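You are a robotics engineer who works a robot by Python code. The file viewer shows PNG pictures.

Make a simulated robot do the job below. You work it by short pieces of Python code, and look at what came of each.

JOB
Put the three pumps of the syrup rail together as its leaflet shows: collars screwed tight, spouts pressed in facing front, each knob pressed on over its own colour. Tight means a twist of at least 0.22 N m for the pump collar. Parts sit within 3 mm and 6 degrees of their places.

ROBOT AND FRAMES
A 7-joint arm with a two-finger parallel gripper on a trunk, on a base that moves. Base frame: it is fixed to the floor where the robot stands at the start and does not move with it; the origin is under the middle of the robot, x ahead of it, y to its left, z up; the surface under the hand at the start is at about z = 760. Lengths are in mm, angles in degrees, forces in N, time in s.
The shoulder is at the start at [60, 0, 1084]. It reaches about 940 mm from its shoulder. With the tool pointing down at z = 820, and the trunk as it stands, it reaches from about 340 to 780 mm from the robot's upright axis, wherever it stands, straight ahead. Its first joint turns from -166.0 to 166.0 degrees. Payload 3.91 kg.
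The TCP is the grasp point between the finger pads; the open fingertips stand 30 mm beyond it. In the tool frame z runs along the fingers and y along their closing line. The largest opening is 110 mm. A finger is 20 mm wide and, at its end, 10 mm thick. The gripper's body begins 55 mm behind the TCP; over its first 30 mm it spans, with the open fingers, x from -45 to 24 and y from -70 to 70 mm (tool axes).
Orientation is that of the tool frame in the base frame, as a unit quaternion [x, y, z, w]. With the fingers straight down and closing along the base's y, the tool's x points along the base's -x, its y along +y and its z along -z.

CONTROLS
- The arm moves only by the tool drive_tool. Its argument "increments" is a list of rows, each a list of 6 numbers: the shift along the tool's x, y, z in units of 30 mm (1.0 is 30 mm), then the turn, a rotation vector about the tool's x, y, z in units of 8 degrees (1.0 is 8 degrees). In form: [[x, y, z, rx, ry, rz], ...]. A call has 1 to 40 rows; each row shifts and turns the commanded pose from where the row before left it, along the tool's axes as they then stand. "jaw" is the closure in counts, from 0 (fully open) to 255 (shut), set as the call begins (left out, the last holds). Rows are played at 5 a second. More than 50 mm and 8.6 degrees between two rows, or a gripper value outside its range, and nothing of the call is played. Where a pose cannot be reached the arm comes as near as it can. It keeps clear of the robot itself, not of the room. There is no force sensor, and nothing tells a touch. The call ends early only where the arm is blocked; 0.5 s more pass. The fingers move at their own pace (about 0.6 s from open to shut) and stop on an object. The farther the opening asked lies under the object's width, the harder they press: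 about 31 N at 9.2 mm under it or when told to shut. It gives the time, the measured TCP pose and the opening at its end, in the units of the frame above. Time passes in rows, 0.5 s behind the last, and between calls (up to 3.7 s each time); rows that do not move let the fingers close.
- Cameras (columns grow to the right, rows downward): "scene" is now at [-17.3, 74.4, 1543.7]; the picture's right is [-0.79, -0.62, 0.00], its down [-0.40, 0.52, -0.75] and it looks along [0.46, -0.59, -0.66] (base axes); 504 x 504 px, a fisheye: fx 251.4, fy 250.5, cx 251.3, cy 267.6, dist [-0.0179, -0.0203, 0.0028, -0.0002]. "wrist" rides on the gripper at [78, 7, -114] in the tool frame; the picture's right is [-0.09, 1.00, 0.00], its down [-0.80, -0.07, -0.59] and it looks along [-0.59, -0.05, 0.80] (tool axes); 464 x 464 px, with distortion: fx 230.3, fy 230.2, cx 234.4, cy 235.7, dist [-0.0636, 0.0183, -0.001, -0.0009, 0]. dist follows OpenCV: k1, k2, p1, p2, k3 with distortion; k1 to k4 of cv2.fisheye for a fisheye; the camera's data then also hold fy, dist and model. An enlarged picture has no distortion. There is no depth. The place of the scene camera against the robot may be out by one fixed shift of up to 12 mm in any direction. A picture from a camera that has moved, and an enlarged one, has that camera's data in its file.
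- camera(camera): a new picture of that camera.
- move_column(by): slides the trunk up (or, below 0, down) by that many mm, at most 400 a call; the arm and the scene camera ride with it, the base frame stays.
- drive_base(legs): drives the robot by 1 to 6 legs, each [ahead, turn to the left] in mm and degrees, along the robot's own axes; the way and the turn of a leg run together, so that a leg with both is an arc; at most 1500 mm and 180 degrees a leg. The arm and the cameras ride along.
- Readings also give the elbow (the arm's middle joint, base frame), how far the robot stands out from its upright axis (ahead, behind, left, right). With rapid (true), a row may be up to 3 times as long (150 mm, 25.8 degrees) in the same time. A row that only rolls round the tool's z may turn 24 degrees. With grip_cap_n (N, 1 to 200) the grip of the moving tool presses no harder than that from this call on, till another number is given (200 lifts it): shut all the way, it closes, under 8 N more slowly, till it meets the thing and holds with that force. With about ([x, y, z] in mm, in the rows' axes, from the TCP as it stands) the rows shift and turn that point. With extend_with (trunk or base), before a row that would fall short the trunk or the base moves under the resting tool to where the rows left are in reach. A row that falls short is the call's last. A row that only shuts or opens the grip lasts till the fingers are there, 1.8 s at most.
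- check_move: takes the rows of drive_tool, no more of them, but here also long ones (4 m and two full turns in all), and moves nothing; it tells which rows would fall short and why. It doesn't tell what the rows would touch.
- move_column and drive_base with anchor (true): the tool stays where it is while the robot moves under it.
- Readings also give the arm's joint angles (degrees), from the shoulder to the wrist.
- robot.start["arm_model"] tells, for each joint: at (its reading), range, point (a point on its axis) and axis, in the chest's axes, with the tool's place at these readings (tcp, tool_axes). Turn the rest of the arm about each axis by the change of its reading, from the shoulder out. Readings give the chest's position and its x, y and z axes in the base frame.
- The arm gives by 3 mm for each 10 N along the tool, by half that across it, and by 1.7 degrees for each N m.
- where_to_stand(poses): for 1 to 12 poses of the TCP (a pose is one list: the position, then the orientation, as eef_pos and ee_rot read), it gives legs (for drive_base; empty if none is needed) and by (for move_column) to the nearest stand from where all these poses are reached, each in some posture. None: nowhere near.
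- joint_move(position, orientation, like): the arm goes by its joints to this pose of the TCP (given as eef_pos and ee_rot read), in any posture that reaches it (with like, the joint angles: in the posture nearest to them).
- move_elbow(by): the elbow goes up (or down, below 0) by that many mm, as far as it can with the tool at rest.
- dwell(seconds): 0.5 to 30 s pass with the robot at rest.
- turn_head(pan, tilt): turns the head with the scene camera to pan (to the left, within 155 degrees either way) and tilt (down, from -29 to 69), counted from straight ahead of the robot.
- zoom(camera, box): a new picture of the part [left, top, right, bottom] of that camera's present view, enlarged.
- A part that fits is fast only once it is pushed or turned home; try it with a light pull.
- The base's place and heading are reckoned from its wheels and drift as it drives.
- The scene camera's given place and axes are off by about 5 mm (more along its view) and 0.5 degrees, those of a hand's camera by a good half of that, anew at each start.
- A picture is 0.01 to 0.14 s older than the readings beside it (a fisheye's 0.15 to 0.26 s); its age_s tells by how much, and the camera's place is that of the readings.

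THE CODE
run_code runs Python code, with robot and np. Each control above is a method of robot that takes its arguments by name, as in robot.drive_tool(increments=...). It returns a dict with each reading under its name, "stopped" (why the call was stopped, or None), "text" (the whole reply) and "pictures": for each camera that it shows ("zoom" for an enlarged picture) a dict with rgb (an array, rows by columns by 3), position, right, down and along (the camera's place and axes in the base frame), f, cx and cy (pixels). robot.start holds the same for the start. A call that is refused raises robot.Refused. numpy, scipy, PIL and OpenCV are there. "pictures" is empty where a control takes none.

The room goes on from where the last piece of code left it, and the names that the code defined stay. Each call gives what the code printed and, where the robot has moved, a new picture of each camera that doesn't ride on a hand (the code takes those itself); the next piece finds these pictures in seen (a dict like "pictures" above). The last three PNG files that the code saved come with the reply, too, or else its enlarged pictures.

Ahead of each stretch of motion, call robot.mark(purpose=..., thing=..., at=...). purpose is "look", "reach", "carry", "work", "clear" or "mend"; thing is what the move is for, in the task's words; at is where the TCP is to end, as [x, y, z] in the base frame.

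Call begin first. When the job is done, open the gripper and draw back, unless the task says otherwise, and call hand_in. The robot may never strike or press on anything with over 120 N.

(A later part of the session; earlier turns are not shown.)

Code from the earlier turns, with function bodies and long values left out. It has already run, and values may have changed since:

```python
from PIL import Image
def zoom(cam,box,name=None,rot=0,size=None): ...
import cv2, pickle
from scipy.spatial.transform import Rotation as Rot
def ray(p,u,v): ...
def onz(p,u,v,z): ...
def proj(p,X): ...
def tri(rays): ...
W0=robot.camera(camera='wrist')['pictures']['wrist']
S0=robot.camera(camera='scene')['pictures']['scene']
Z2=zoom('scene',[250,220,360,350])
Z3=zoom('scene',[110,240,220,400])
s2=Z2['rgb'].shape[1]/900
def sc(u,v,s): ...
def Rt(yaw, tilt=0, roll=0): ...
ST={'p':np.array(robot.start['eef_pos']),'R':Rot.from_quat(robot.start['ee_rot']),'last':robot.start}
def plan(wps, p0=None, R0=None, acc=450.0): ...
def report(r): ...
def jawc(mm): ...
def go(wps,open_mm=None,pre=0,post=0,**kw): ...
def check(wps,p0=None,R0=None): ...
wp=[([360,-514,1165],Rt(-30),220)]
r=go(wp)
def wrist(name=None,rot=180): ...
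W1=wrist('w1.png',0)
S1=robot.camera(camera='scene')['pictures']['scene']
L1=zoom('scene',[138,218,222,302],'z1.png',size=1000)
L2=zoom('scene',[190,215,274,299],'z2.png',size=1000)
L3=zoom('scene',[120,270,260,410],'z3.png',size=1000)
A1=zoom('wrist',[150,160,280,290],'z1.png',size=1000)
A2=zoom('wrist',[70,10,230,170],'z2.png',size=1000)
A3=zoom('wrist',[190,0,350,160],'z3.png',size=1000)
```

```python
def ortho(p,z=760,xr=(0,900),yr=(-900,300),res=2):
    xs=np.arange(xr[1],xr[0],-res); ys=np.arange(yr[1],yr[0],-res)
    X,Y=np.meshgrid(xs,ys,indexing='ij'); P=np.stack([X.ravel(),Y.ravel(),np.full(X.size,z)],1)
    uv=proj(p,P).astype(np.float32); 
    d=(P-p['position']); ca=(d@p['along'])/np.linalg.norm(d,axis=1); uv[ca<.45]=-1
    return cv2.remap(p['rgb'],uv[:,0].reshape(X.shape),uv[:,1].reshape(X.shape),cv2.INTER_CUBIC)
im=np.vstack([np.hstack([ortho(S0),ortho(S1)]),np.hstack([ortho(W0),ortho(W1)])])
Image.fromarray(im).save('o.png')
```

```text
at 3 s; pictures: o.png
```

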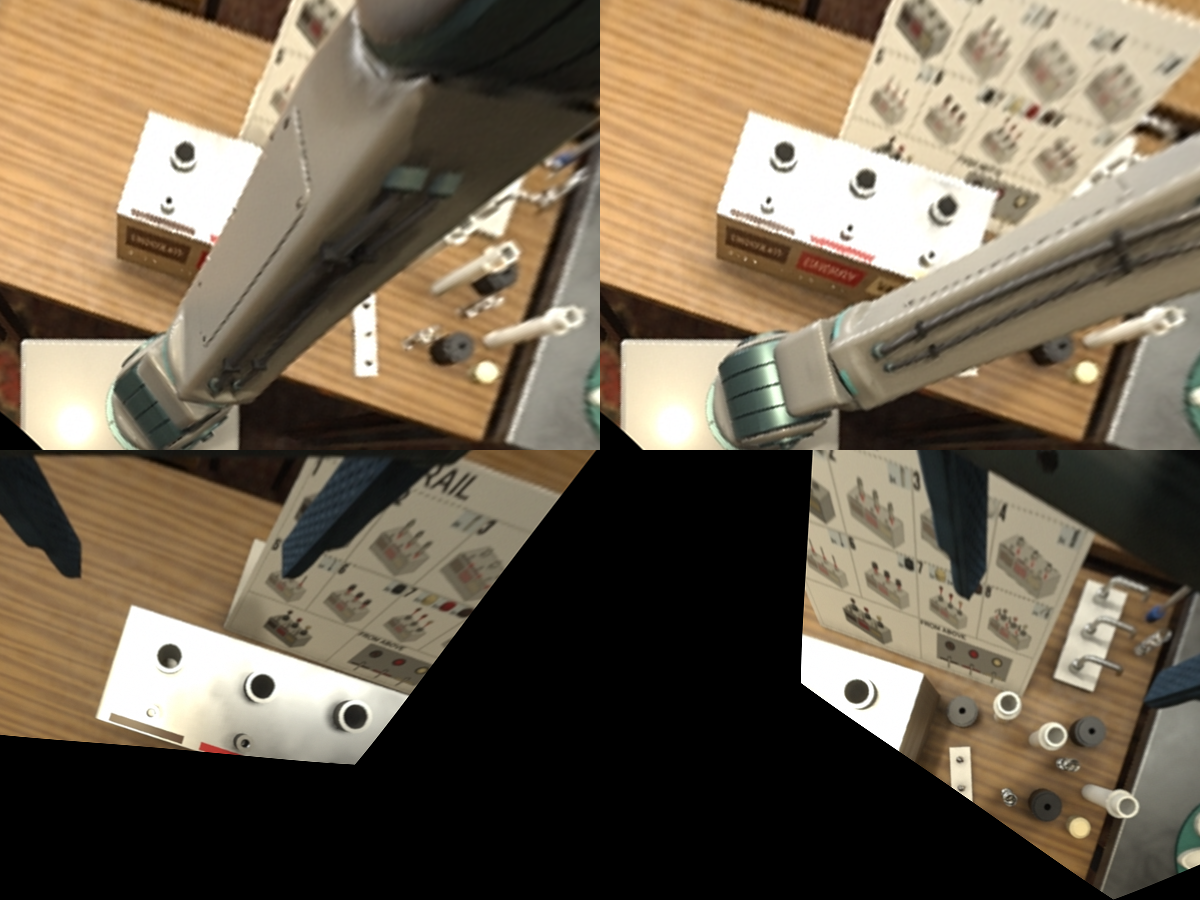

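```python
def cam_in_tool(p,r):
    R=Rot.from_quat(r['ee_rot']); return R.inv().apply(p['position']-np.array(r['eef_pos'])), R.inv().as_matrix()@np.stack([p['right'],p['down'],p['along']],1)
np.set_printoptions(precision=3,suppress=True)
print(cam_in_tool(W0,robot.start)); print(cam_in_tool(W1,ST['last']))
np.set_printoptions(precision=1,suppress=True)
F1=zoom('wrist',[95,185,185,275],'z1.png',size=928)
F2=zoom('wrist',[295,172,385,262],'z2.png',size=928)
def tool2base(X,r=None):
    r=r or ST['last']; return Rot.from_quat(r['ee_rot']).apply(X)+np.array(r['eef_pos'])
for F,s in((F1,-1),(F2,1)):
    print(proj(F,tool2base([[10,s*55.1,30],[-10,s*55.1,30],[10,s*65,30],[10,s*55.1,0],[-10,s*55.1,0]]))*2)
```

```text
(array([  77.016,    7.846, -113.1  ]), array([[-0.085, -0.802, -0.592],
       [ 0.996, -0.069, -0.05 ],
       [-0.001, -0.594,  0.804]]))
(array([  77.472,    7.541, -114.092]), array([[-0.088, -0.8  , -0.593],
       [ 0.996, -0.071, -0.052],
       [-0.001, -0.596,  0.803]]))
[[604.3 125.1]
 [684.8 367.9]
 [464.8 136.5]
 [458.7 358.9]
 [564.2 622.6]]
[[186.9 131.8]
 [154.6 388.4]
 [335.6 119.5]
 [333.8 347.8]
 [283.7 630.1]]
at 3 s; pictures: z1.png, z2.png
```

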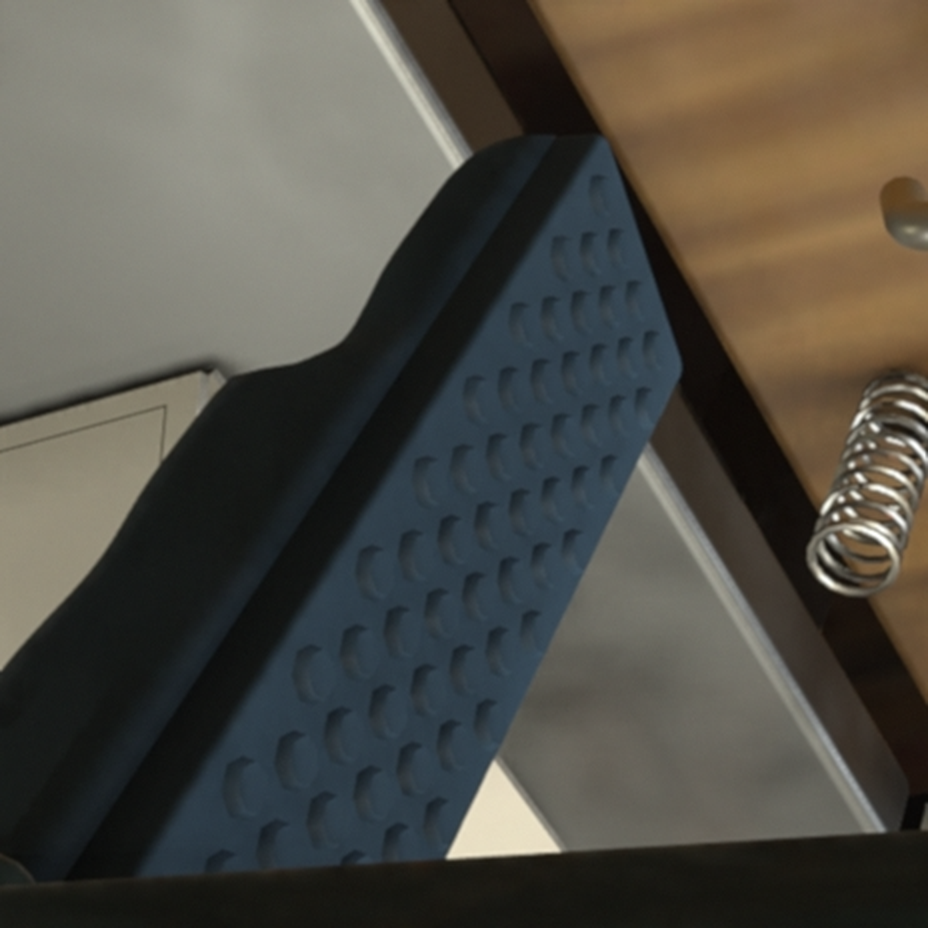

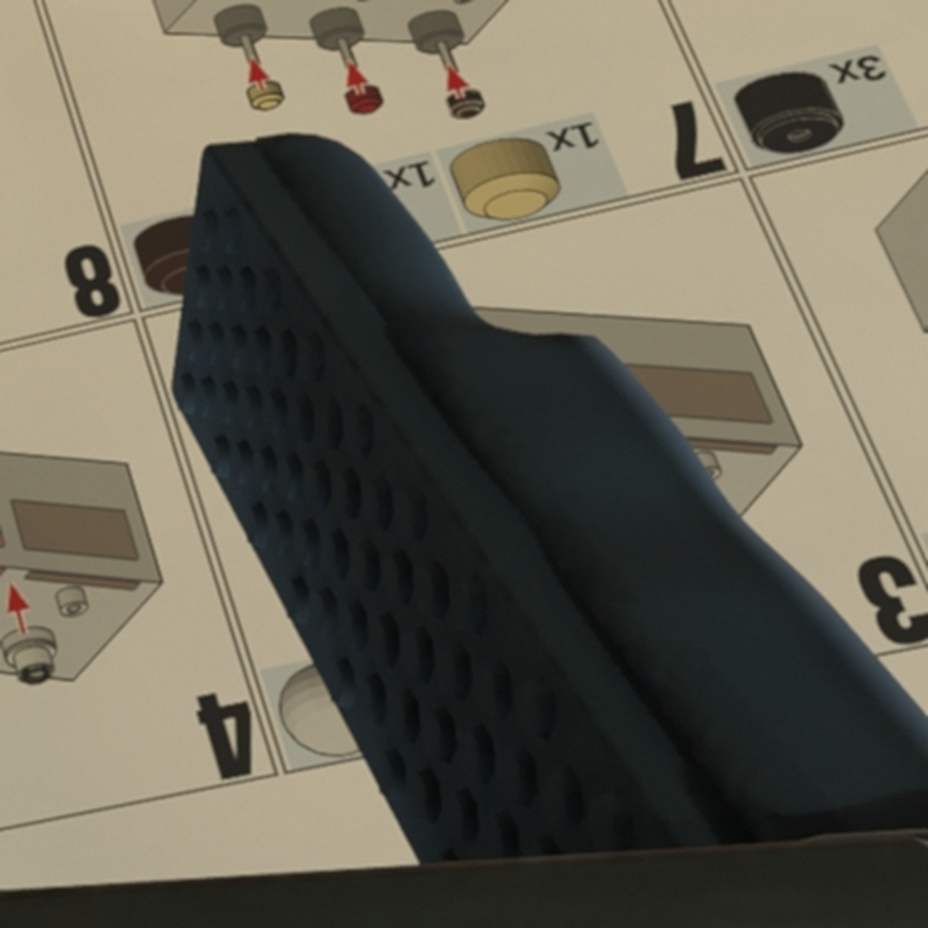

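```python
BASE={}
def base_pic(cam):
    key=(cam,ST['last']['time'])
    if key not in BASE: BASE[key]=robot.camera(camera=cam)['pictures'][cam]
    return BASE[key]
def look(cam,X,half_mm=30,name=None,size=928,rot=0):
    p=base_pic(cam); N=p['rgb'].shape[0]; X=np.array(X,float)
    c=proj(p,X); d=(X-p['position']); 
    pts=proj(p,X+half_mm*np.array([p['right'],p['down'],-p['right'],-p['down']]))
    h=max(np.abs(pts-c).max(),N/12); h=min(h,N/2-1)
    c=np.clip(c,h,N-1-h); b=[int(round(c[0]-h)),int(round(c[1]-h))]; s=int(round(2*h))
    z=zoom(cam,[b[0],b[1],min(b[0]+s,N),min(b[1]+s,N)],name,rot=rot,size=size)
    z['cam']=cam; z['t']=ST['last']['time']; z['tp']=np.array(ST['last']['eef_pos']); z['tR']=Rot.from_quat(ST['last']['ee_rot']); z['cp']=ST['p'].copy(); z['cR']=ST['R']
    return z
def sheet(ps,name,cols=2,size=600):
    ims=[np.array(Image.fromarray(p['rgb'] if isinstance(p,dict) else p).resize((size,size),Image.LANCZOS)) for p in ps]
    while len(ims)%cols: ims.append(np.zeros_like(ims[0]))
    Image.fromarray(np.vstack([np.hstack(ims[i:i+cols]) for i in range(0,len(ims),cols)])).save(name)
H=[np.array(h) for h in [(457.9,-37.6,928.),(417.7,-160.9,928.),(377.9,-285.1,928.)]]
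SH=[np.array(h) for h in [(383.2,-13.2,930.),(343,-137,930.),(303,-261,930.)]]
V1={'sh%d'%i:look('scene',(H[i]+SH[i])/2,60) for i in range(3)}
V1['wh2']=look('wrist',H[2],30)
V1['wA']=look('wrist',[360,-514,860],30);V1['wB']=look('wrist',[320,-577,860],30);V1['wC']=look('wrist',[215,-682,860],30)
V1['sC']=look('scene',[215,-682,830],30)
sheet([V1[k] for k in('sh0','sh1','sh2','wh2')],'z1.png'); sheet([V1[k] for k in('wA','wB','wC','sC')],'z2.png')
```

```text
at 3 s; pictures: z1.png, z2.png
```

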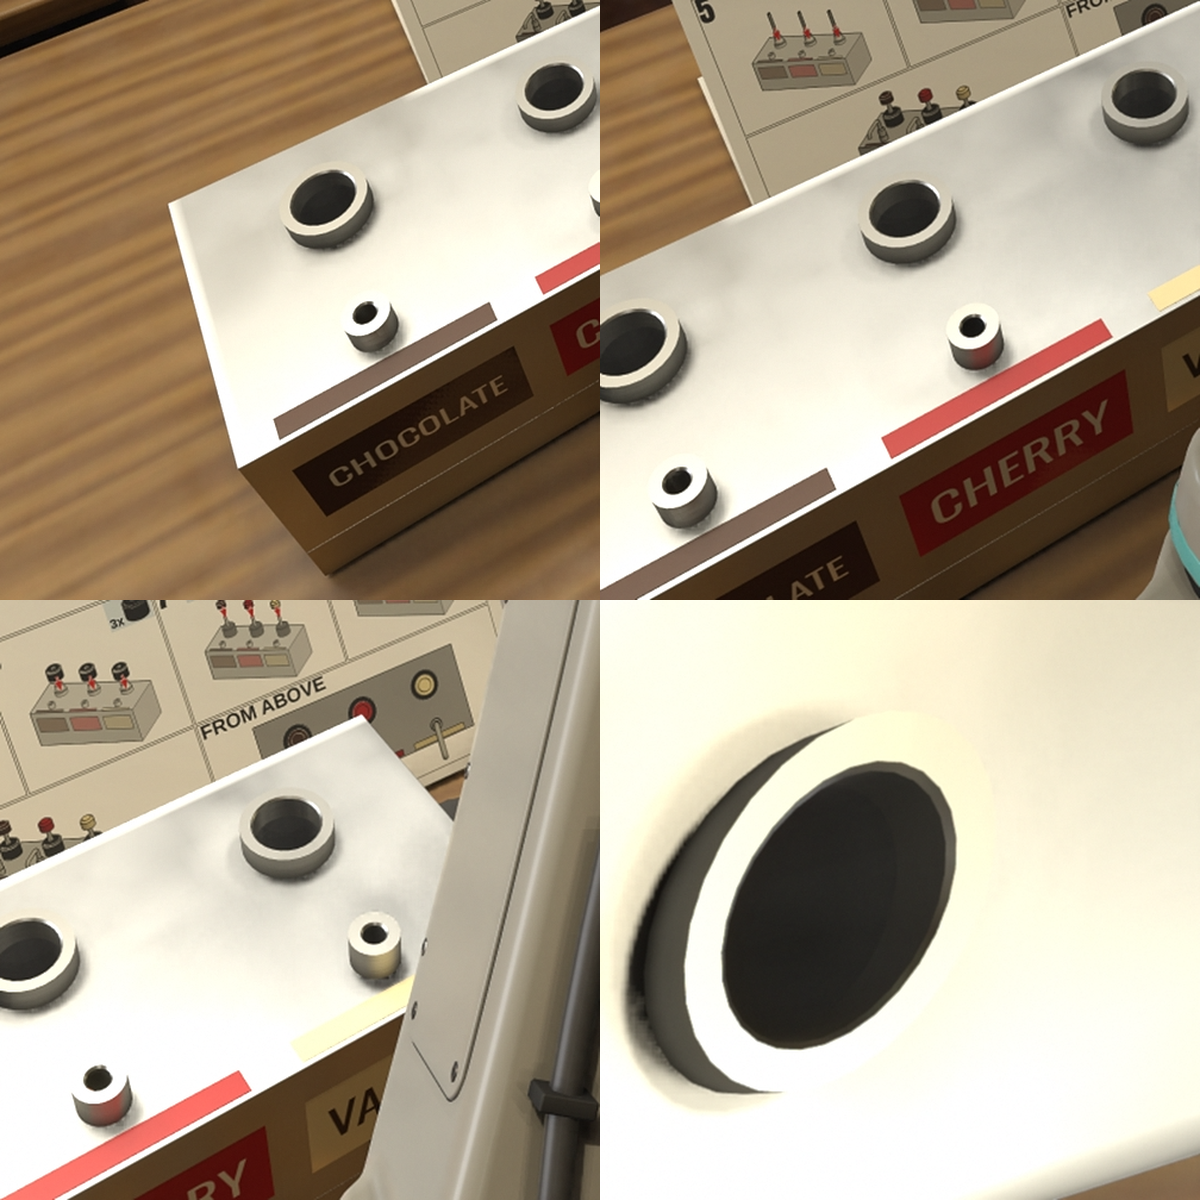

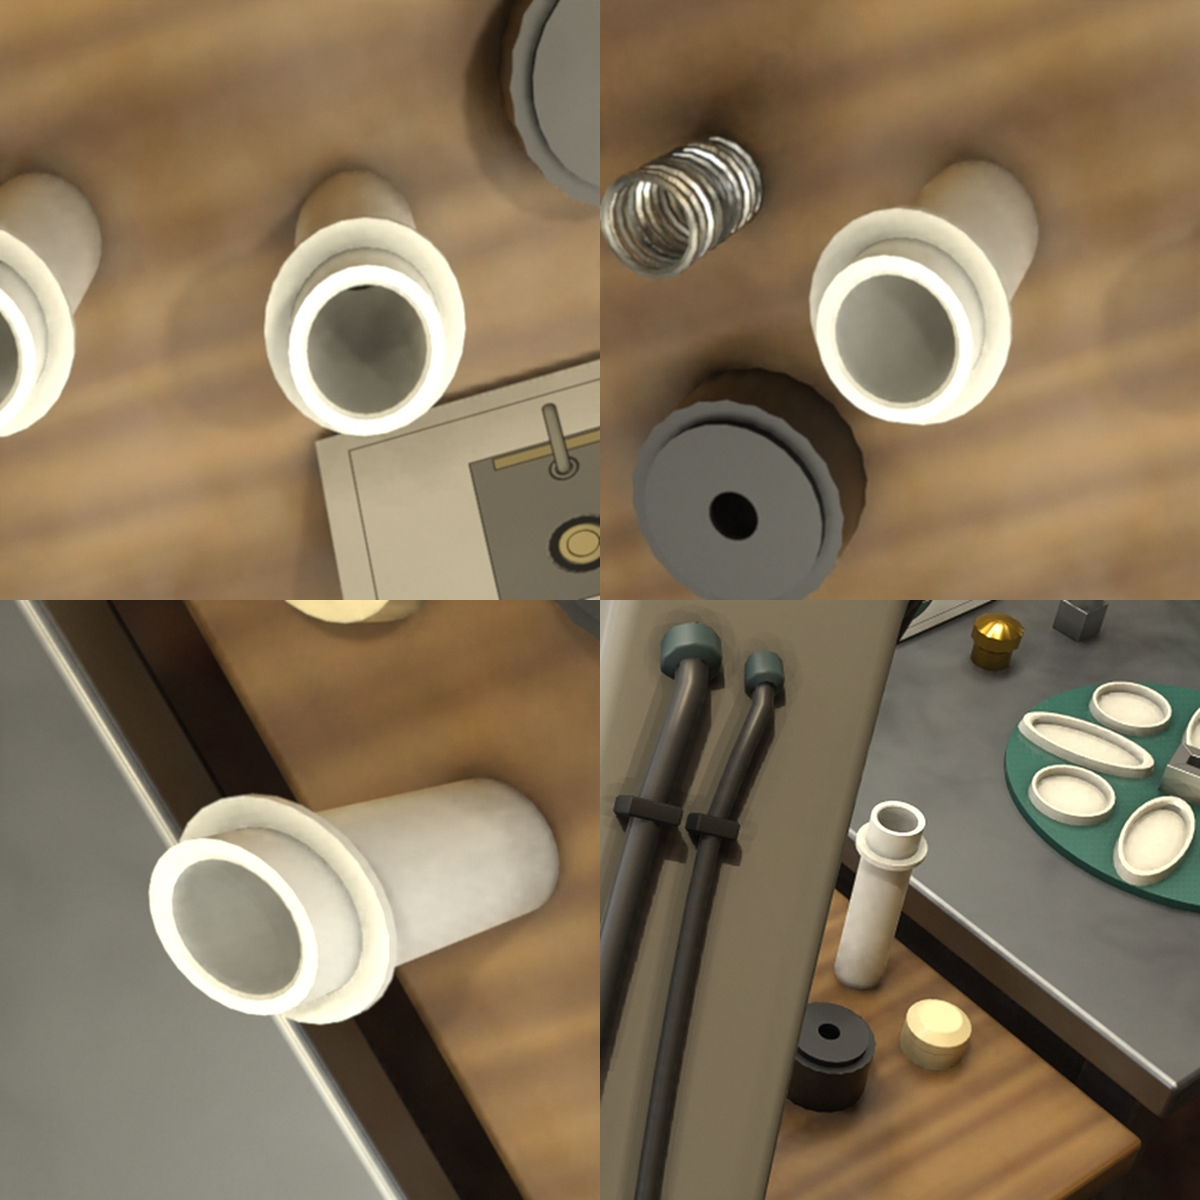

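```python
from scipy.optimize import least_squares
from scipy.ndimage import map_coordinates, gaussian_filter
CAL={'wrist':np.zeros(6),'scene':np.zeros(6)}; VN={}
def corr(p,c=None,vn=None):
    c=CAL[p['cam']] if c is None else c
    if vn is None: vn=VN.get((p['cam'],p['t']),np.zeros(6))
    c=c+vn
    M=np.stack([p['right'],p['down'],p['along']],1); U,_,Vt=np.linalg.svd(M); M=U@Vt
    q=dict(p); q['position']=p['position']+M@c[:3]; M=M@Rot.from_rotvec(np.radians(c[3:])).as_matrix()
    q['right'],q['down'],q['along']=M.T; return q
def raysc(p,uv):  # camera-frame rays
    M=np.stack([p['right'],p['down'],p['along']],1)
    if 'model' in p: 
        q=dict(p,right=np.eye(3)[0],down=np.eye(3)[1],along=np.eye(3)[2]); return np.array([ray(q,u,v)[1] for u,v in uv])
    d=np.c_[(uv[:,0]-p['cx'])/p['f'],(uv[:,1]-p['cy'])/p['f'],np.ones(len(uv))]; return d/np.linalg.norm(d,axis=1)[:,None]
def hit(q,dc,z):
    d=dc@np.stack([q['right'],q['down'],q['along']]); return q['position']+d*((z-q['position'][2])/d[:,2])[:,None]
def circ(c,r,a=None):
    a=np.linspace(0,2*np.pi,73) if a is None else a
    return np.array(c)+r*np.c_[np.cos(a),np.sin(a),0*a]
def gray(p,ch=None):
    g=p['rgb'].astype(float); g=g.mean(2) if ch is None else g@np.array(ch,float)
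    return gaussian_filter(g,0.8)
def fitc(p,c,r,pol,s0=3.,arc=None,fixr=False,ch=None,it=(1,.5,.25)):
    # pol +1: brighter outward. arc: (a0,a1) degrees counted from the direction towards the camera
    q=corr(p); g=gray(p,ch); c=np.array(c,float); N=g.shape[0]
    for k in it:
        s=max(s0*k,0.6); a0=np.arctan2(*(q['position']-c)[[1,0]])
        a=a0+np.radians(np.linspace(0,360,72,endpoint=False) if arc is None else np.concatenate([np.linspace(x,y,max(6,int((y-x)/5))) for x,y in np.reshape(arc,(-1,2))]))
        ts=np.linspace(-s,s,61); uv=[]; st=[]
        for ai in a:
            P=c+np.outer(r+ts,[np.cos(ai),np.sin(ai),0]); u=proj(q,P)
            if u.min()<1 or u.max()>N-2: continue
            I=map_coordinates(g,[u[:,1],u[:,0]],order=3,prefilter=False); d=np.gradient(I); d=np.abs(d) if pol==0 else d*pol
            j=np.argmax(d)
            if j<1 or j>59 or d[j]<=0: continue
            lo=j
            while lo>0 and d[lo-1]>.5*d[j]: lo-=1
            hi=j
            while hi<60 and d[hi+1]>.5*d[j]: hi+=1
            w=d[lo:hi+1]-.5*d[j]; uv.append((u[lo:hi+1]*w[:,None]).sum(0)/w.sum()); st.append(d[j])
        uv=np.array(uv); st=np.array(st); uv=uv[st>.2*np.median(st)]
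        dc=raysc(p,uv); X=hit(q,dc,c[2])
        f=lambda x: np.hypot(X[:,0]-x[0],X[:,1]-x[1])-(r if fixr else x[2])
        sol=least_squares(f,[c[0],c[1],r],loss='cauchy',f_scale=.15*max(1,s)); c[:2]=sol.x[:2]; r=r if fixr else sol.x[2]; res=f(sol.x)
    ok=np.abs(res)<max(.25,3*np.median(np.abs(res)))
    return dict(p=p,c=c,r=r,uv=uv[ok],dc=dc[ok],rms=res[ok].std(),n=int(ok.sum()))
def draw(p,fits=(),circles=(),pts=(),size=600):
    k=size/p['rgb'].shape[0]; im=np.array(Image.fromarray(p['rgb']).resize((size,size),Image.LANCZOS)); q=corr(p)
    T=lambda u:(((np.atleast_2d(u)+.5)*k-.5)*16).round().astype(np.int32)
    for f in fits:
        for u in T(f['uv']): cv2.circle(im,tuple(int(x) for x in u),16,(255,0,0),-1,cv2.LINE_AA,4)
    for c,r in circles: cv2.polylines(im,[T(proj(q,circ(c,r)))],False,(0,255,0),1,cv2.LINE_AA,4)
    for X in pts:
        u=T(proj(q,X))[0]; cv2.circle(im,tuple(int(x) for x in u),32,(255,0,255),-1,cv2.LINE_AA,4)
    return im
def pr(n,f): print(n,np.array2string(f['c'],precision=2),'r %.2f rms %.2f n %d'%(f['r'],f['rms'],f['n']))
def at_px(p,u,v,z,size=600):
    return onz(corr(p),*sc(u,v,p['rgb'].shape[0]/size),z)
for p,c,t in((W0,'wrist',0.),(S0,'scene',0.),(Z2,'scene',0.),(Z3,'scene',0.),(W1,'wrist',3.3),(S1,'scene',3.3),(A1,'wrist',3.3),(A2,'wrist',3.3),(A3,'wrist',3.3),(L1,'scene',3.3),(L2,'scene',3.3),(L3,'scene',3.3)): p['cam']=c;p['t']=t
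print(tri([ray(V1['wC'],*sc(235,326,464/600)),ray(V1['sC'],*sc(297,220,504/600))]))
print(tri([ray(V1['wB'],*sc(294,338,464/600)),ray(Z2,*sc(293,349,s2))]))
print(tri([ray(V1['wA'],*sc(366,350,464/600)),ray(Z2,*sc(166,376,s2))]))
print(tri([ray(V1['wh2'],*sc(238,305,464/600)),ray(V1['sh2'],*sc(287,224,504/600))]))
```

```text
(array([ 214.8, -682.2,  892.6]), [np.float64(1.5429764793179388), np.float64(1.5429764793180432)])
(array([ 320.2, -573.9,  897.5]), [np.float64(1.6630256191021764), np.float64(1.663025619102195)])
(array([ 367.4, -504.5,  899.2]), [np.float64(1.9684831199153352), np.float64(1.9684831199153587)])
(array([ 378.2, -294.1,  925. ]), [np.float64(1.392676265290797), np.float64(1.3926762652907103)])
at 3 s; pictures: none, as the robot has not moved
```

```python
OBS=[]; FE={}; RAD={}
def add(name,typ,f):
    OBS.append((name,typ,f)); FE.setdefault(name,f['c'].copy()); RAD.setdefault(typ,f['r']); pr(name,f); return f
ims=[]
def fa(name,typ,p,uv,z,r,pol,size=600,**k):
    c=at_px(p,*uv,z,size) if uv is not None else z
    f=add(name,typ,fitc(p,c,r,pol,**k)); return f
f=[fa('H0','hole',W0,(474,238),927,15.5,1,928),fa('H1','hole',W0,(284,192),927,15.5,1,928),fa('H2','hole',W0,(78,145),927,15.5,1,928)]; ims.append(draw(W0,f))
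ims.append(draw(V1['sh0'],[fa('H0','hole',V1['sh0'],(326,198),927,15.5,1)]))
ims.append(draw(V1['sh1'],[fa('H1','hole',V1['sh1'],(308,209),927,15.5,1)]))
ims.append(draw(V1['sh2'],[fa('H2','hole',V1['sh2'],(287,224),927,15.5,1)]))
ims.append(draw(V1['wh2'],[fa('H2','hole',V1['wh2'],(238,305),927,15.5,1)]))
ims.append(draw(V1['wA'],[fa('cA','bore',V1['wA'],(366,350),895,12.3,1,s0=2)]))
ims.append(draw(V1['wB'],[fa('cB','bore',V1['wB'],(294,338),895,12.3,1,s0=2)]))
ims.append(draw(V1['wC'],[fa('cC','bore',V1['wC'],(235,326),895,12.3,1,s0=2)]))
ims.append(draw(Z2,[fa('cC','bore',Z2,(526,330),895,12.3,1,900,s0=2),fa('cB','bore',Z2,(293,349),895,12.3,1,900,s0=2)]))
sheet(ims,'z1.png',3,500)
```

```text
H0 [460.32 -37.62 927.  ] r 16.20 rms 0.03 n 72
H1 [ 419.32 -163.51  927.  ] r 16.16 rms 0.03 n 72
H2 [ 378.38 -289.48  927.  ] r 16.31 rms 0.03 n 69
H0 [462.54 -38.32 927.  ] r 17.10 rms 0.06 n 59
H1 [ 419.59 -165.94  927.  ] r 17.13 rms 0.07 n 55
H2 [ 376.41 -293.49  927.  ] r 17.20 rms 0.06 n 55
H2 [ 379.73 -294.7   927.  ] r 17.27 rms 0.05 n 72
cA [ 370.11 -503.95  895.  ] r 12.38 rms 0.02 n 72
cB [ 322.2  -573.66  895.  ] r 12.37 rms 0.03 n 72
cC [ 216.97 -679.62  895.  ] r 12.34 rms 0.04 n 72
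cC [ 214.22 -682.46  895.  ] r 12.03 rms 0.02 n 72
cB [ 320.49 -577.52  895.  ] r 12.02 rms 0.01 n 72
at 3 s; pictures: z1.png
```

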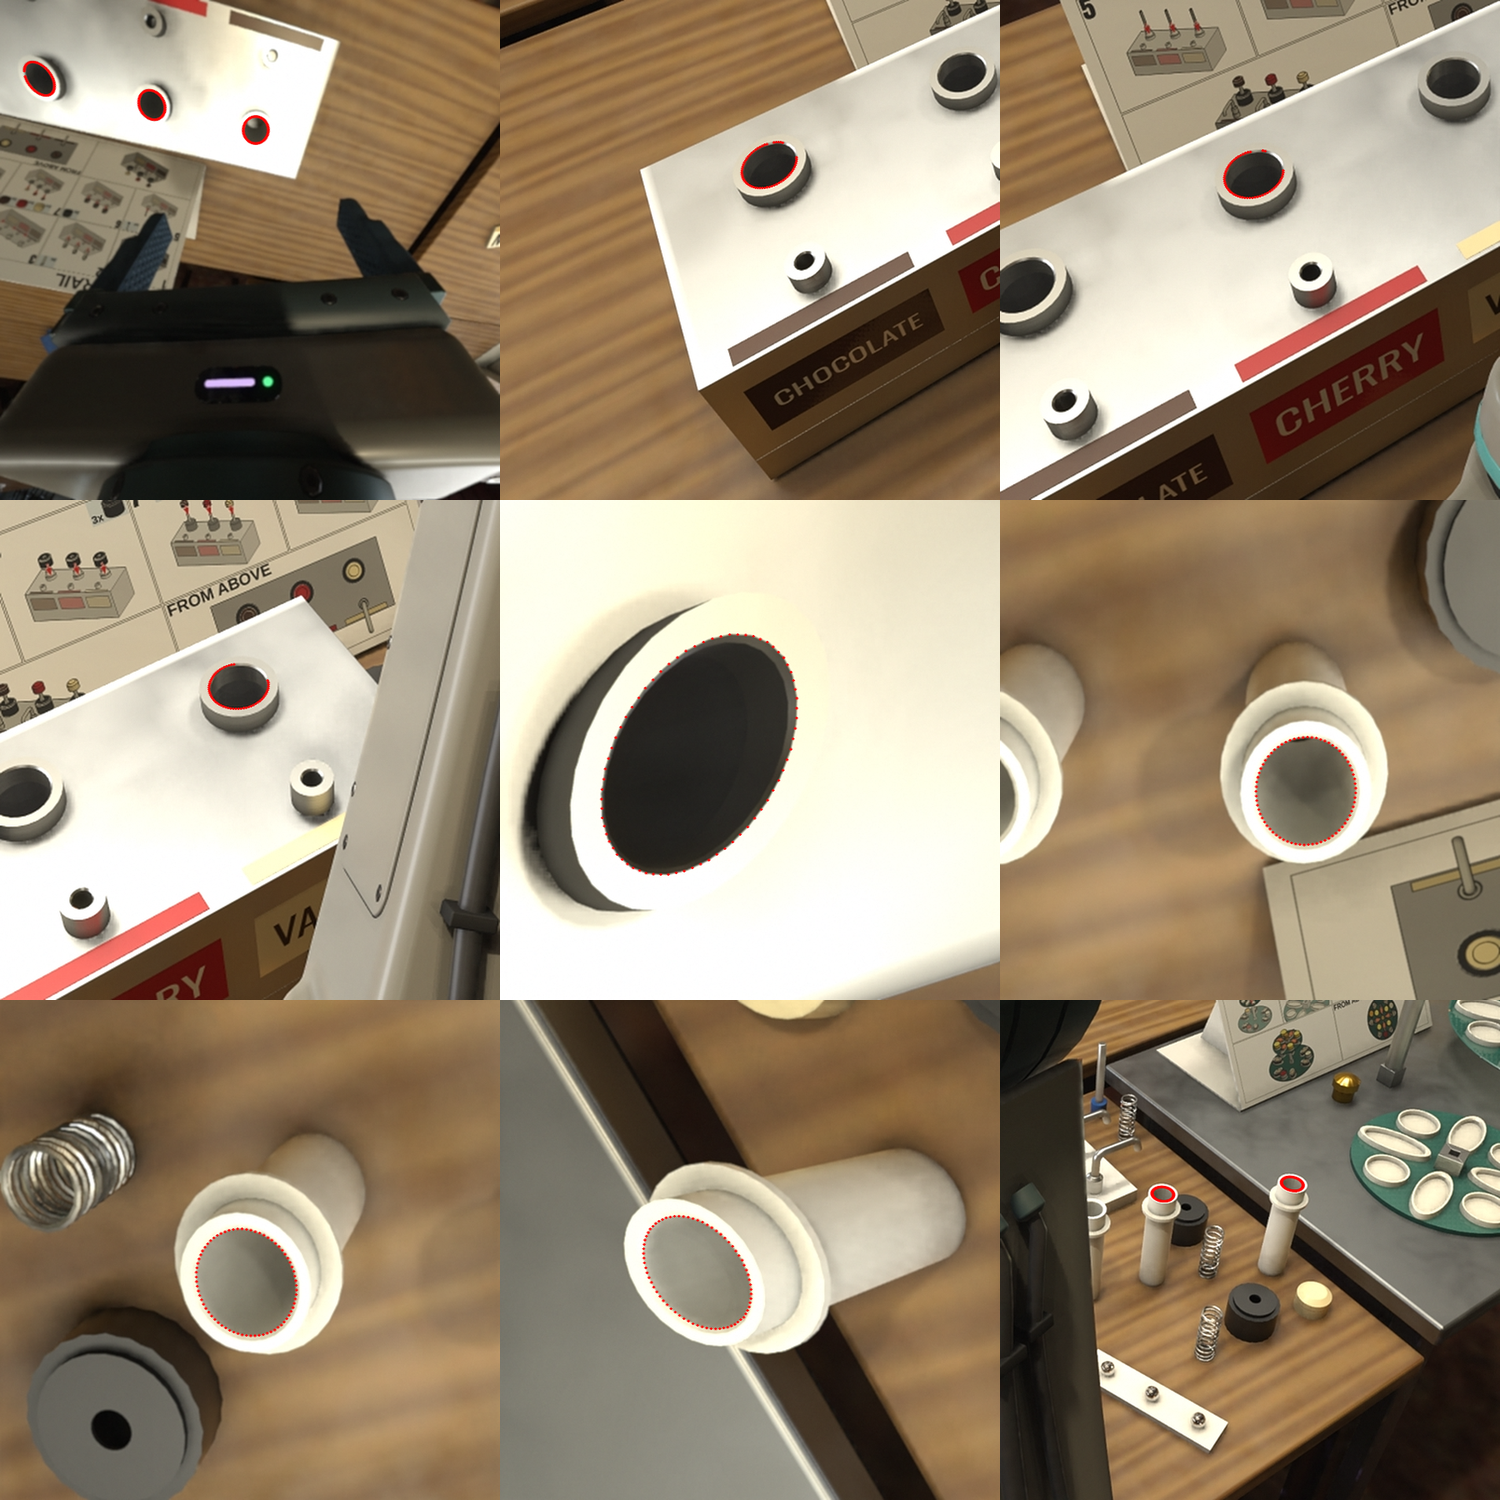

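```python
def M_of(p):
    M=np.stack([p['right'],p['down'],p['along']],1); U,_,Vt=np.linalg.svd(M); return U@Vt
PO=[]  # (name,type,pic,camera-frame dir,sigma rad)
def addp(name,typ,p,X,sig=None):
    q=corr(p); d=M_of(q).T@(np.array(X)-q['position']); d/=np.linalg.norm(d)
    PO.append((name,typ,{k:p[k] for k in('position','right','down','along','cam','t')},d,sig or max(0.35/p['f'],3e-4))); FE.setdefault(name,np.array(X,float))
for n,t,f in OBS: addp(n,t,f['p'],f['c'])
def add(name,typ,f):
    addp(name,typ,f['p'],f['c']); pr(name,f); return f
# nominal wrist camera in tool frame (running mean)
CT=[cam_in_tool(W0,robot.start),cam_in_tool(W1,ST['last'])]
def camtool():
    t=np.mean([c[0] for c in CT],0); U,_,Vt=np.linalg.svd(np.mean([c[1] for c in CT],0)); return t,U@Vt
FING=[(raysc(F1,np.array([sc(607,136,.5)]))[0],1,-1,110.2),(raysc(F1,np.array([sc(683,370,.5)]))[0],-1,-1,110.2),(raysc(F2,np.array([sc(205,146,.5)]))[0],1,1,110.2),(raysc(F2,np.array([sc(172,390,.5)]))[0],-1,1,110.2)]
def BA(verbose=True):
    names=sorted({o[0] for o in PO}); types=sorted({o[1] for o in PO}); views=sorted({(o[2]['cam'],o[2]['t']) for o in PO})
    ty={o[0]:o[1] for o in PO}; ni={n:i for i,n in enumerate(names)}; ti={t:i for i,t in enumerate(types)}; vi={v:i for i,v in enumerate(views)}
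    z0=np.array([np.mean([FE[n][2] for n in names if ty[n]==t]) for t in types])
    x0=np.r_[CAL['wrist'],CAL['scene'],9.7,0,np.ravel([FE[n][:2] for n in names]),z0,np.ravel([VN.get(v,np.zeros(6)) for v in views])]
    a=14;b=a+2*len(names);c=b+len(types)
    Ms=np.array([M_of(o[2]) for o in PO]); Ps=np.array([o[2]['position'] for o in PO]); D=np.array([o[3] for o in PO]); S=np.array([o[4] for o in PO])
    I=np.array([ni[o[0]] for o in PO]); Tt=np.array([ti[o[1]] for o in PO]); Vv=np.array([vi[(o[2]['cam'],o[2]['t'])] for o in PO]); C=np.array([o[2]['cam']=='scene' for o in PO])*1
    ct,cM=camtool(); vs=np.array([[.35]*3+[.06]*3 if v[0]=='wrist' else [.3]*3+[.03]*3 for v in views])
    def res(x):
        cal=x[:12].reshape(2,6); vn=x[c:].reshape(-1,6); cc=cal[C]+vn[Vv]
        X=np.c_[x[a:b].reshape(-1,2)[I],x[b:c][Tt]]
        d=np.einsum('nji,nj->ni',Ms,X-Ps)-cc[:,:3]; d=Rot.from_rotvec(np.radians(cc[:,3:])).inv().apply(d); d/=np.linalg.norm(d,axis=1)[:,None]
        r=[((d-D)/S[:,None]).ravel()]
        Rw=Rot.from_rotvec(np.radians(cal[0,3:])).inv()
        for dc,sx,sy,op in FING:
            d=Rw.apply(cM.T@(np.array([sx*x[12],sy*(op/2+x[13]),30])-ct)-cal[0,:3]); r.append((d/np.linalg.norm(d)-dc)/.002)
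        r+=[cal[0]/[2,2,3,.3,.3,.3],cal[1]/[7,7,9,.5,.5,.5],[(x[12]-10)/.3,x[13]/.4],(vn/vs).ravel(),(x[b:c]-z0)/30]
        return np.concatenate(r)
    s=least_squares(res,x0,loss='soft_l1',f_scale=2); x=s.x; sd=np.sqrt(np.diag(np.linalg.pinv(s.jac.T@s.jac)))
    CAL['wrist'],CAL['scene']=x[:6].copy(),x[6:12].copy()
    for v in views: VN[v]=x[c+6*vi[v]:c+6*vi[v]+6].copy()
    for n in names: FE[n]=np.r_[x[a+2*ni[n]:a+2*ni[n]+2],x[b+ti[ty[n]]]]
    if verbose:
        A=lambda v:np.array2string(np.array(v),precision=2)
        print('cal w',A(x[:6]),A(sd[:6]),'s',A(x[6:12]),'fing',A(x[12:14]))
        rr=np.linalg.norm(res(x)[:3*len(PO)].reshape(-1,3),axis=1); print('chi',A(np.sqrt((rr**2).mean())),'worst',[(PO[i][0],PO[i][2]['cam'],PO[i][2]['t'],round(rr[i],1)) for i in np.argsort(-rr)[:3]])
        for n in names:
            if verbose is True or n in verbose: print(n,A(FE[n]),A(np.r_[sd[a+2*ni[n]:a+2*ni[n]+2],sd[b+ti[ty[n]]]]))
BA()
print(np.linalg.norm(FE['H0']-FE['H1']),np.linalg.norm(FE['H2']-FE['H1']),VN)
```

```text
cal w [-0.49 -0.42  0.69 -0.04 -0.1  -0.23] [0.77 0.79 1.18 0.27 0.23 0.11] s [-2.42  3.25  5.58  0.16  0.04 -0.53] fing [9.65 0.17]
chi 0.31 worst [('H2', 'scene', 3.3, np.float64(0.5)), ('H0', 'wrist', 0.0, np.float64(0.5)), ('cB', 'scene', 0.0, np.float64(0.4))]
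H0 [461.5  -39.34 922.79] [1.46 1.02 1.73]
H1 [ 420.27 -166.93  922.79] [1.32 1.08 1.73]
H2 [ 378.81 -294.94  922.79] [1.24 1.29 1.73]
cA [ 368.4  -505.23  897.81] [1.53 1.18 2.63]
cB [ 321.16 -574.48  897.81] [1.4  1.37 2.63]
cC [ 216.97 -680.13  897.81] [1.38 1.84 2.63]
134.08942648182912 134.55382651652775 {('scene', 0.0): array([ 0.1,  0. , -0. , -0. ,  0. ,  0. ]), ('scene', 3.3): array([-0.1, -0. ,  0. ,  0. , -0. , -0. ]), ('wrist', 0.0): array([-0. ,  0.1,  0. , -0. , -0. , -0. ]), ('wrist', 3.3): array([-0. , -0.1, -0. ,  0. ,  0. , -0. ])}
at 3 s; pictures: none, as the robot has not moved
```

```python
c=FE['cC'].copy(); Z=np.array([0,0,1.])
for nm,k in (('wC','cC'),('wB','cB'),('wA','cA')):
    p=V1[nm]; c=FE[k]
    pr('top',fitc(p,c,15.5,-1,1.5,arc=(130,230)))
    for dz in (-19,):
        f=fitc(p,c+dz*Z,21,-1,2.5,arc=(-80,80)); pr('fl',f); 
        o=corr(p)['position']; print('  z from axis',tri([(o,(f['c']-o)/np.linalg.norm(f['c']-o)),(c,Z)]))
    f=fitc(p,np.r_[c[:2],760],15,0,3,arc=(-70,70)); pr('bot',f);print('  z from axis',tri([(o,(f['c']-o)/np.linalg.norm(f['c']-o)),(c,Z)]))
c=FE['cC']
cs=[(c,15.5),(c-20*Z,21),(c-24*Z,21),(np.r_[c[:2],760],15.5)]
sheet([draw(V1['wC'],circles=cs,size=900),cv2.resize(draw(V1['sC'],circles=cs,size=1800)[500:1250,500:1250],(900,900))],'z1.png',2,800)
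# leaflet
lb1=onz(corr(W0),*sc(381,309,.5),762); lb2=onz(corr(W1),*sc(471,286,.5),762); print(lb1,lb2)
for p,uv,b in ((L1,(77,471),lb1),(L2,(645,101),lb2)):
    o,d=ray(corr(p),*sc(*uv,.504)); e=(lb2-lb1)/np.linalg.norm(lb2-lb1); print(o+d*((b-o)@e)/(d@e))
```

```text
top [ 216.71 -680.75  897.81] r 16.03 rms 0.03 n 20
fl [ 216.85 -680.48  878.81] r 21.74 rms 0.09 n 24
  z from axis (array([ 217. , -680.1,  879.5]), [np.float64(0.0070676098959554425), np.float64(0.007067609896004879)])
bot [ 216.4 -680.9  760. ] r 15.53 rms 0.10 n 27
  z from axis (array([ 216.9, -680.1,  762.1]), [np.float64(0.12864746965517684), np.float64(0.12864746965524995)])
top [ 321.08 -574.28  897.81] r 16.54 rms 0.07 n 19
fl [ 321.21 -574.53  878.81] r 21.51 rms 0.07 n 32
  z from axis (array([ 321.2, -574.5,  879. ]), [np.float64(0.019125158666273682), np.float64(0.01912515866642098)])
bot [ 321.32 -575.14  760.  ] r 15.94 rms 0.08 n 28
  z from axis (array([ 321.2, -574.5,  763.3]), [np.float64(0.006735578576394697), np.float64(0.006735578576448102)])
top [ 364.99 -503.45  897.81] r 20.44 rms 0.04 n 20
fl [ 368.45 -505.22  878.81] r 21.50 rms 0.05 n 32
  z from axis (array([ 368.4, -505.2,  879. ]), [np.float64(0.014215788826149676), np.float64(0.014215788826275102)])
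bot [ 368.41 -505.64  760.  ] r 15.24 rms 0.16 n 23
  z from axis (array([ 368.3, -505.4,  761.3]), [np.float64(0.18098008814821767), np.float64(0.18098008814817532)])
[ 548.5 -149.4  762. ] [ 407.3 -542.9  762. ]
[ 693.4 -201.4 1017.1]
[ 546.9 -593.  1024.1]
at 3 s; pictures: z1.png
```

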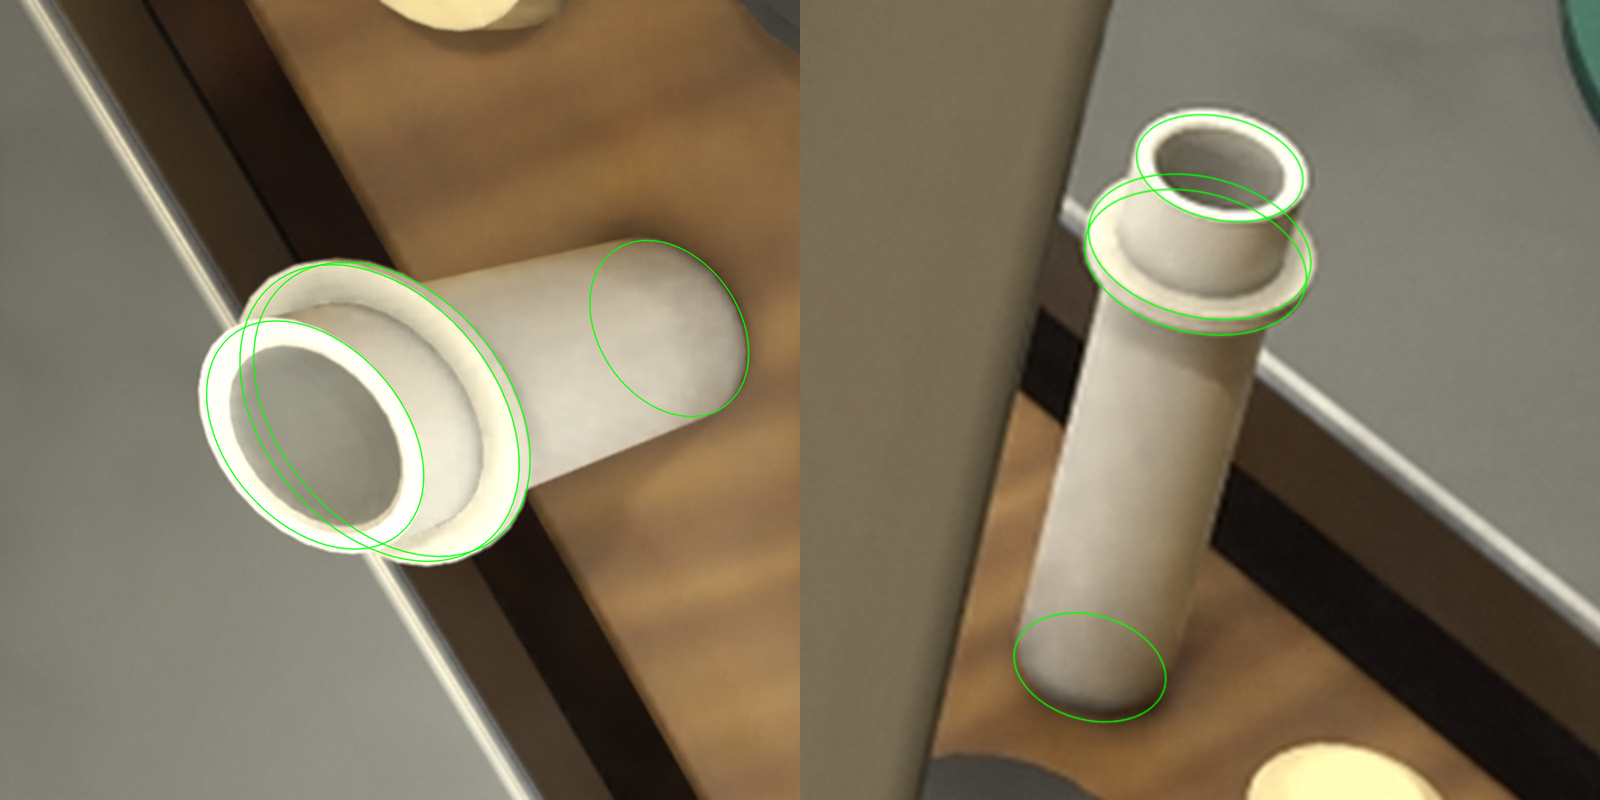

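```python
YAW=-18
cA=FE['cA'].copy()
robot.mark(purpose='reach',thing='pump cylinder',at=[float(x) for x in cA+14*Z])
r=go([(cA+55*Z,Rt(YAW),200)],open_mm=60)
def upd():
    p=base_pic('wrist'); CT.append(cam_in_tool(p,ST['last'])); 
    t,M=camtool(); R=Rot.from_matrix(M_of(p)@M.T); tp=p['position']-R.apply(t)
    print('  tcp from cam err',np.round(tp-ST['p'],1),np.array2string(np.degrees((R*ST['R'].inv()).as_rotvec()),precision=2),'camtool',CT[-1][0]); return p
W2=upd(); Image.fromarray(W2['rgb']).resize((928,928),Image.LANCZOS).save('w.png')
def meas(name,typ,r,pol,cam='wrist',half=None,store=True,X=None,**k):
    X=FE[name] if X is None else X
    p=look(cam,X,half or r+10); f=fitc(p,X,r,pol,**k)
    if store: add(name,typ,f)
    else: pr(name,f)
    return f
fs=[meas(n,'bore',12.4,1,s0=2.5) for n in('cA','cB')]
sheet([draw(f['p'],[f]) for f in fs],'z1.png')
```

```text
t 5.4 pos [ 370.5 -504.1  953.5] err [2.1 1.1 0.7] roterr [-0.15 -0.21  0.28] open 60.1 stop None q [76.1, 46.4, 28.2, 83.1, -24.1, 56.5, -24.2]
  tcp from cam err [ 1.9 -0.2  0.2] [-0.19 -0.1   0.13] camtool [  76.6    6.3 -113. ]
cA [ 368.62 -507.07  897.81] r 12.93 rms 0.13 n 56
cB [ 321.19 -576.6   897.81] r 12.99 rms 0.12 n 54
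at 5 s; pictures: scene, w.png, z1.png
```

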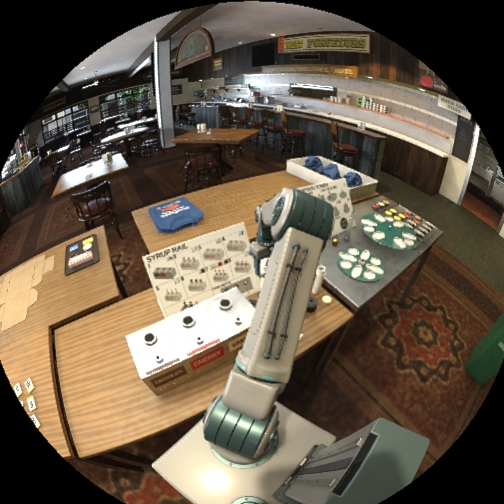

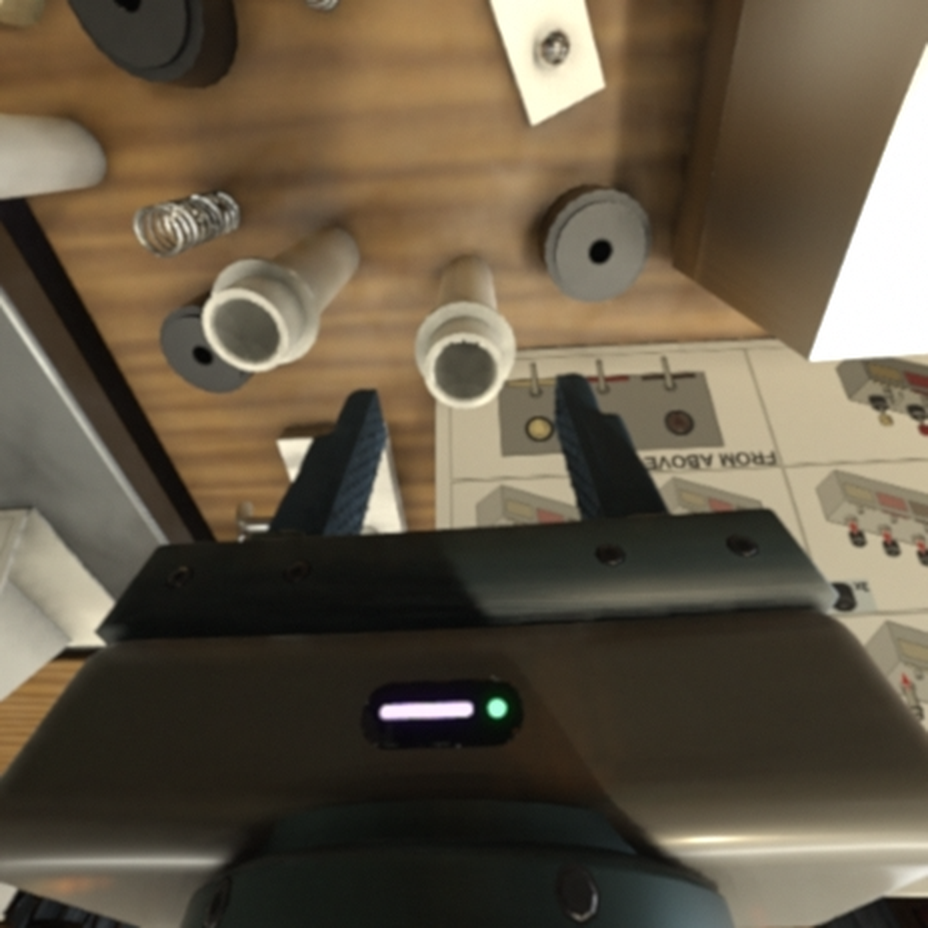

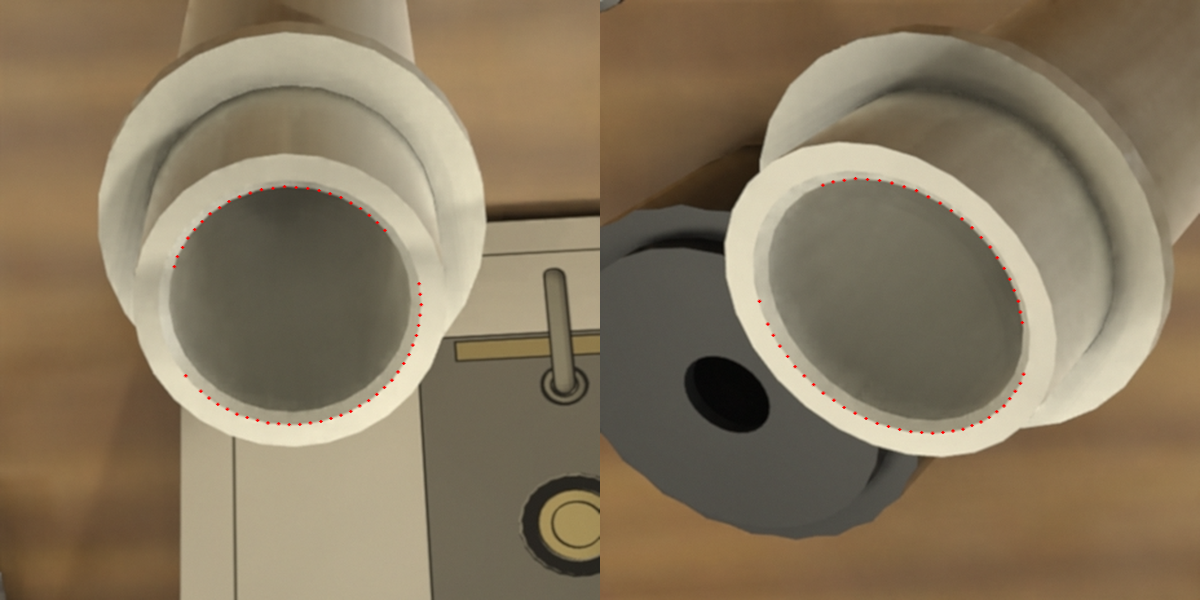

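```python
del PO[-2:]
def camtool():
    U,_,Vt=np.linalg.svd(np.mean([c[1] for c in CT],0)); return np.array([77.6,7.1,-113.8]),U@Vt
fs=[]
for n in('cA','cB'):
    p=look('wrist',FE[n],22); X=FE[n]+[0.2,-2,0]
    f0=fitc(p,X,16.2,-1,1.2,arc=(115,245)); pr('outer',f0)
    f=fitc(p,np.r_[f0['c'][:2],FE[n][2]],12.2,1,0.6,it=(1,1)); fs.append(add(n,'bore',f))
ims=[draw(f['p'],[f]) for f in fs]
# collar holes
for nm,p,uv in (('k1',A2,(461,313)),('k2',A2,(611,904)),('k3',A3,(529,610))):
    fa(nm,'colhole',p,uv,796,5.5,1,1000,s0=2)
for nm,uv in (('k1',(458,538)),('k2',(334,373))): fa(nm,'colhole',Z2,uv,796,5.5,1,900,s0=2)
fa('k1','colhole',V1['sC'],(228,431),796,5.5,1,s0=2)
for nm,uv in (('k2',(203,355)),('k3',(600,251))):
    X=at_px(dict(W2,cam='wrist',t=5.4),*uv,796,928); f=meas(nm,'colhole',5.5,1,X=X,s0=2); ims.append(draw(f['p'],[f]))
fg=look('wrist',tool2base([0,0,30]),36); ims.append(draw(fg,pts=tool2base([[sx*9.65,sy*30.2,30] for sx in(1,-1) for sy in(1,-1)])))
BA(); sheet(ims,'z1.png',3,500)
```

```text
outer [ 368.11 -507.09  897.81] r 15.97 rms 0.03 n 26
cA [ 367.79 -506.92  897.81] r 12.20 rms 0.03 n 72
outer [ 320.87 -576.45  897.81] r 15.92 rms 0.03 n 26
cB [ 320.75 -575.82  897.81] r 12.23 rms 0.03 n 72
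k1 [ 194.24 -587.66  796.  ] r 6.50 rms 0.02 n 72
k2 [ 335.66 -669.92  796.  ] r 6.26 rms 0.01 n 72
k3 [ 372.91 -428.52  796.  ] r 6.37 rms 0.01 n 72
k1 [ 197.71 -591.59  796.  ] r 6.26 rms 0.01 n 72
k2 [ 338.53 -674.51  796.  ] r 6.25 rms 0.01 n 64
k1 [ 197.67 -591.33  796.  ] r 6.50 rms 0.01 n 72
k2 [ 335.43 -673.34  796.  ] r 6.69 rms 0.02 n 72
k3 [ 373.2  -430.21  796.  ] r 6.69 rms 0.01 n 72
cal w [ 0.85 -0.59  1.29 -0.17 -0.25 -0.32] [0.44 0.45 1.15 0.14 0.13 0.09] s [-3.09  1.39  4.39  0.04  0.08 -0.6 ] fing [9.64 0.09]
chi 0.25 worst [('H2', 'scene', 3.3, np.float64(0.5)), ('H0', 'wrist', 0.0, np.float64(0.5)), ('k3', 'wrist', 3.3, np.float64(0.4))]
H0 [462.73 -39.12 921.23] [1.   0.81 1.35]
H1 [ 421.36 -167.24  921.23] [0.88 0.67 1.35]
H2 [ 379.74 -295.81  921.23] [0.77 0.6  1.35]
cA [ 369.39 -506.4   896.07] [0.73 0.5  1.34]
cB [ 321.97 -575.96  896.07] [0.68 0.63 1.34]
cC [ 217.19 -682.26  896.07] [0.78 0.86 1.34]
k1 [ 195.9  -587.95  800.18] [0.82 0.79 1.54]
k2 [ 336.   -669.86  800.18] [0.88 0.99 1.54]
k3 [ 373.02 -430.52  800.18] [0.87 0.64 1.54]
at 5 s; pictures: z1.png
```

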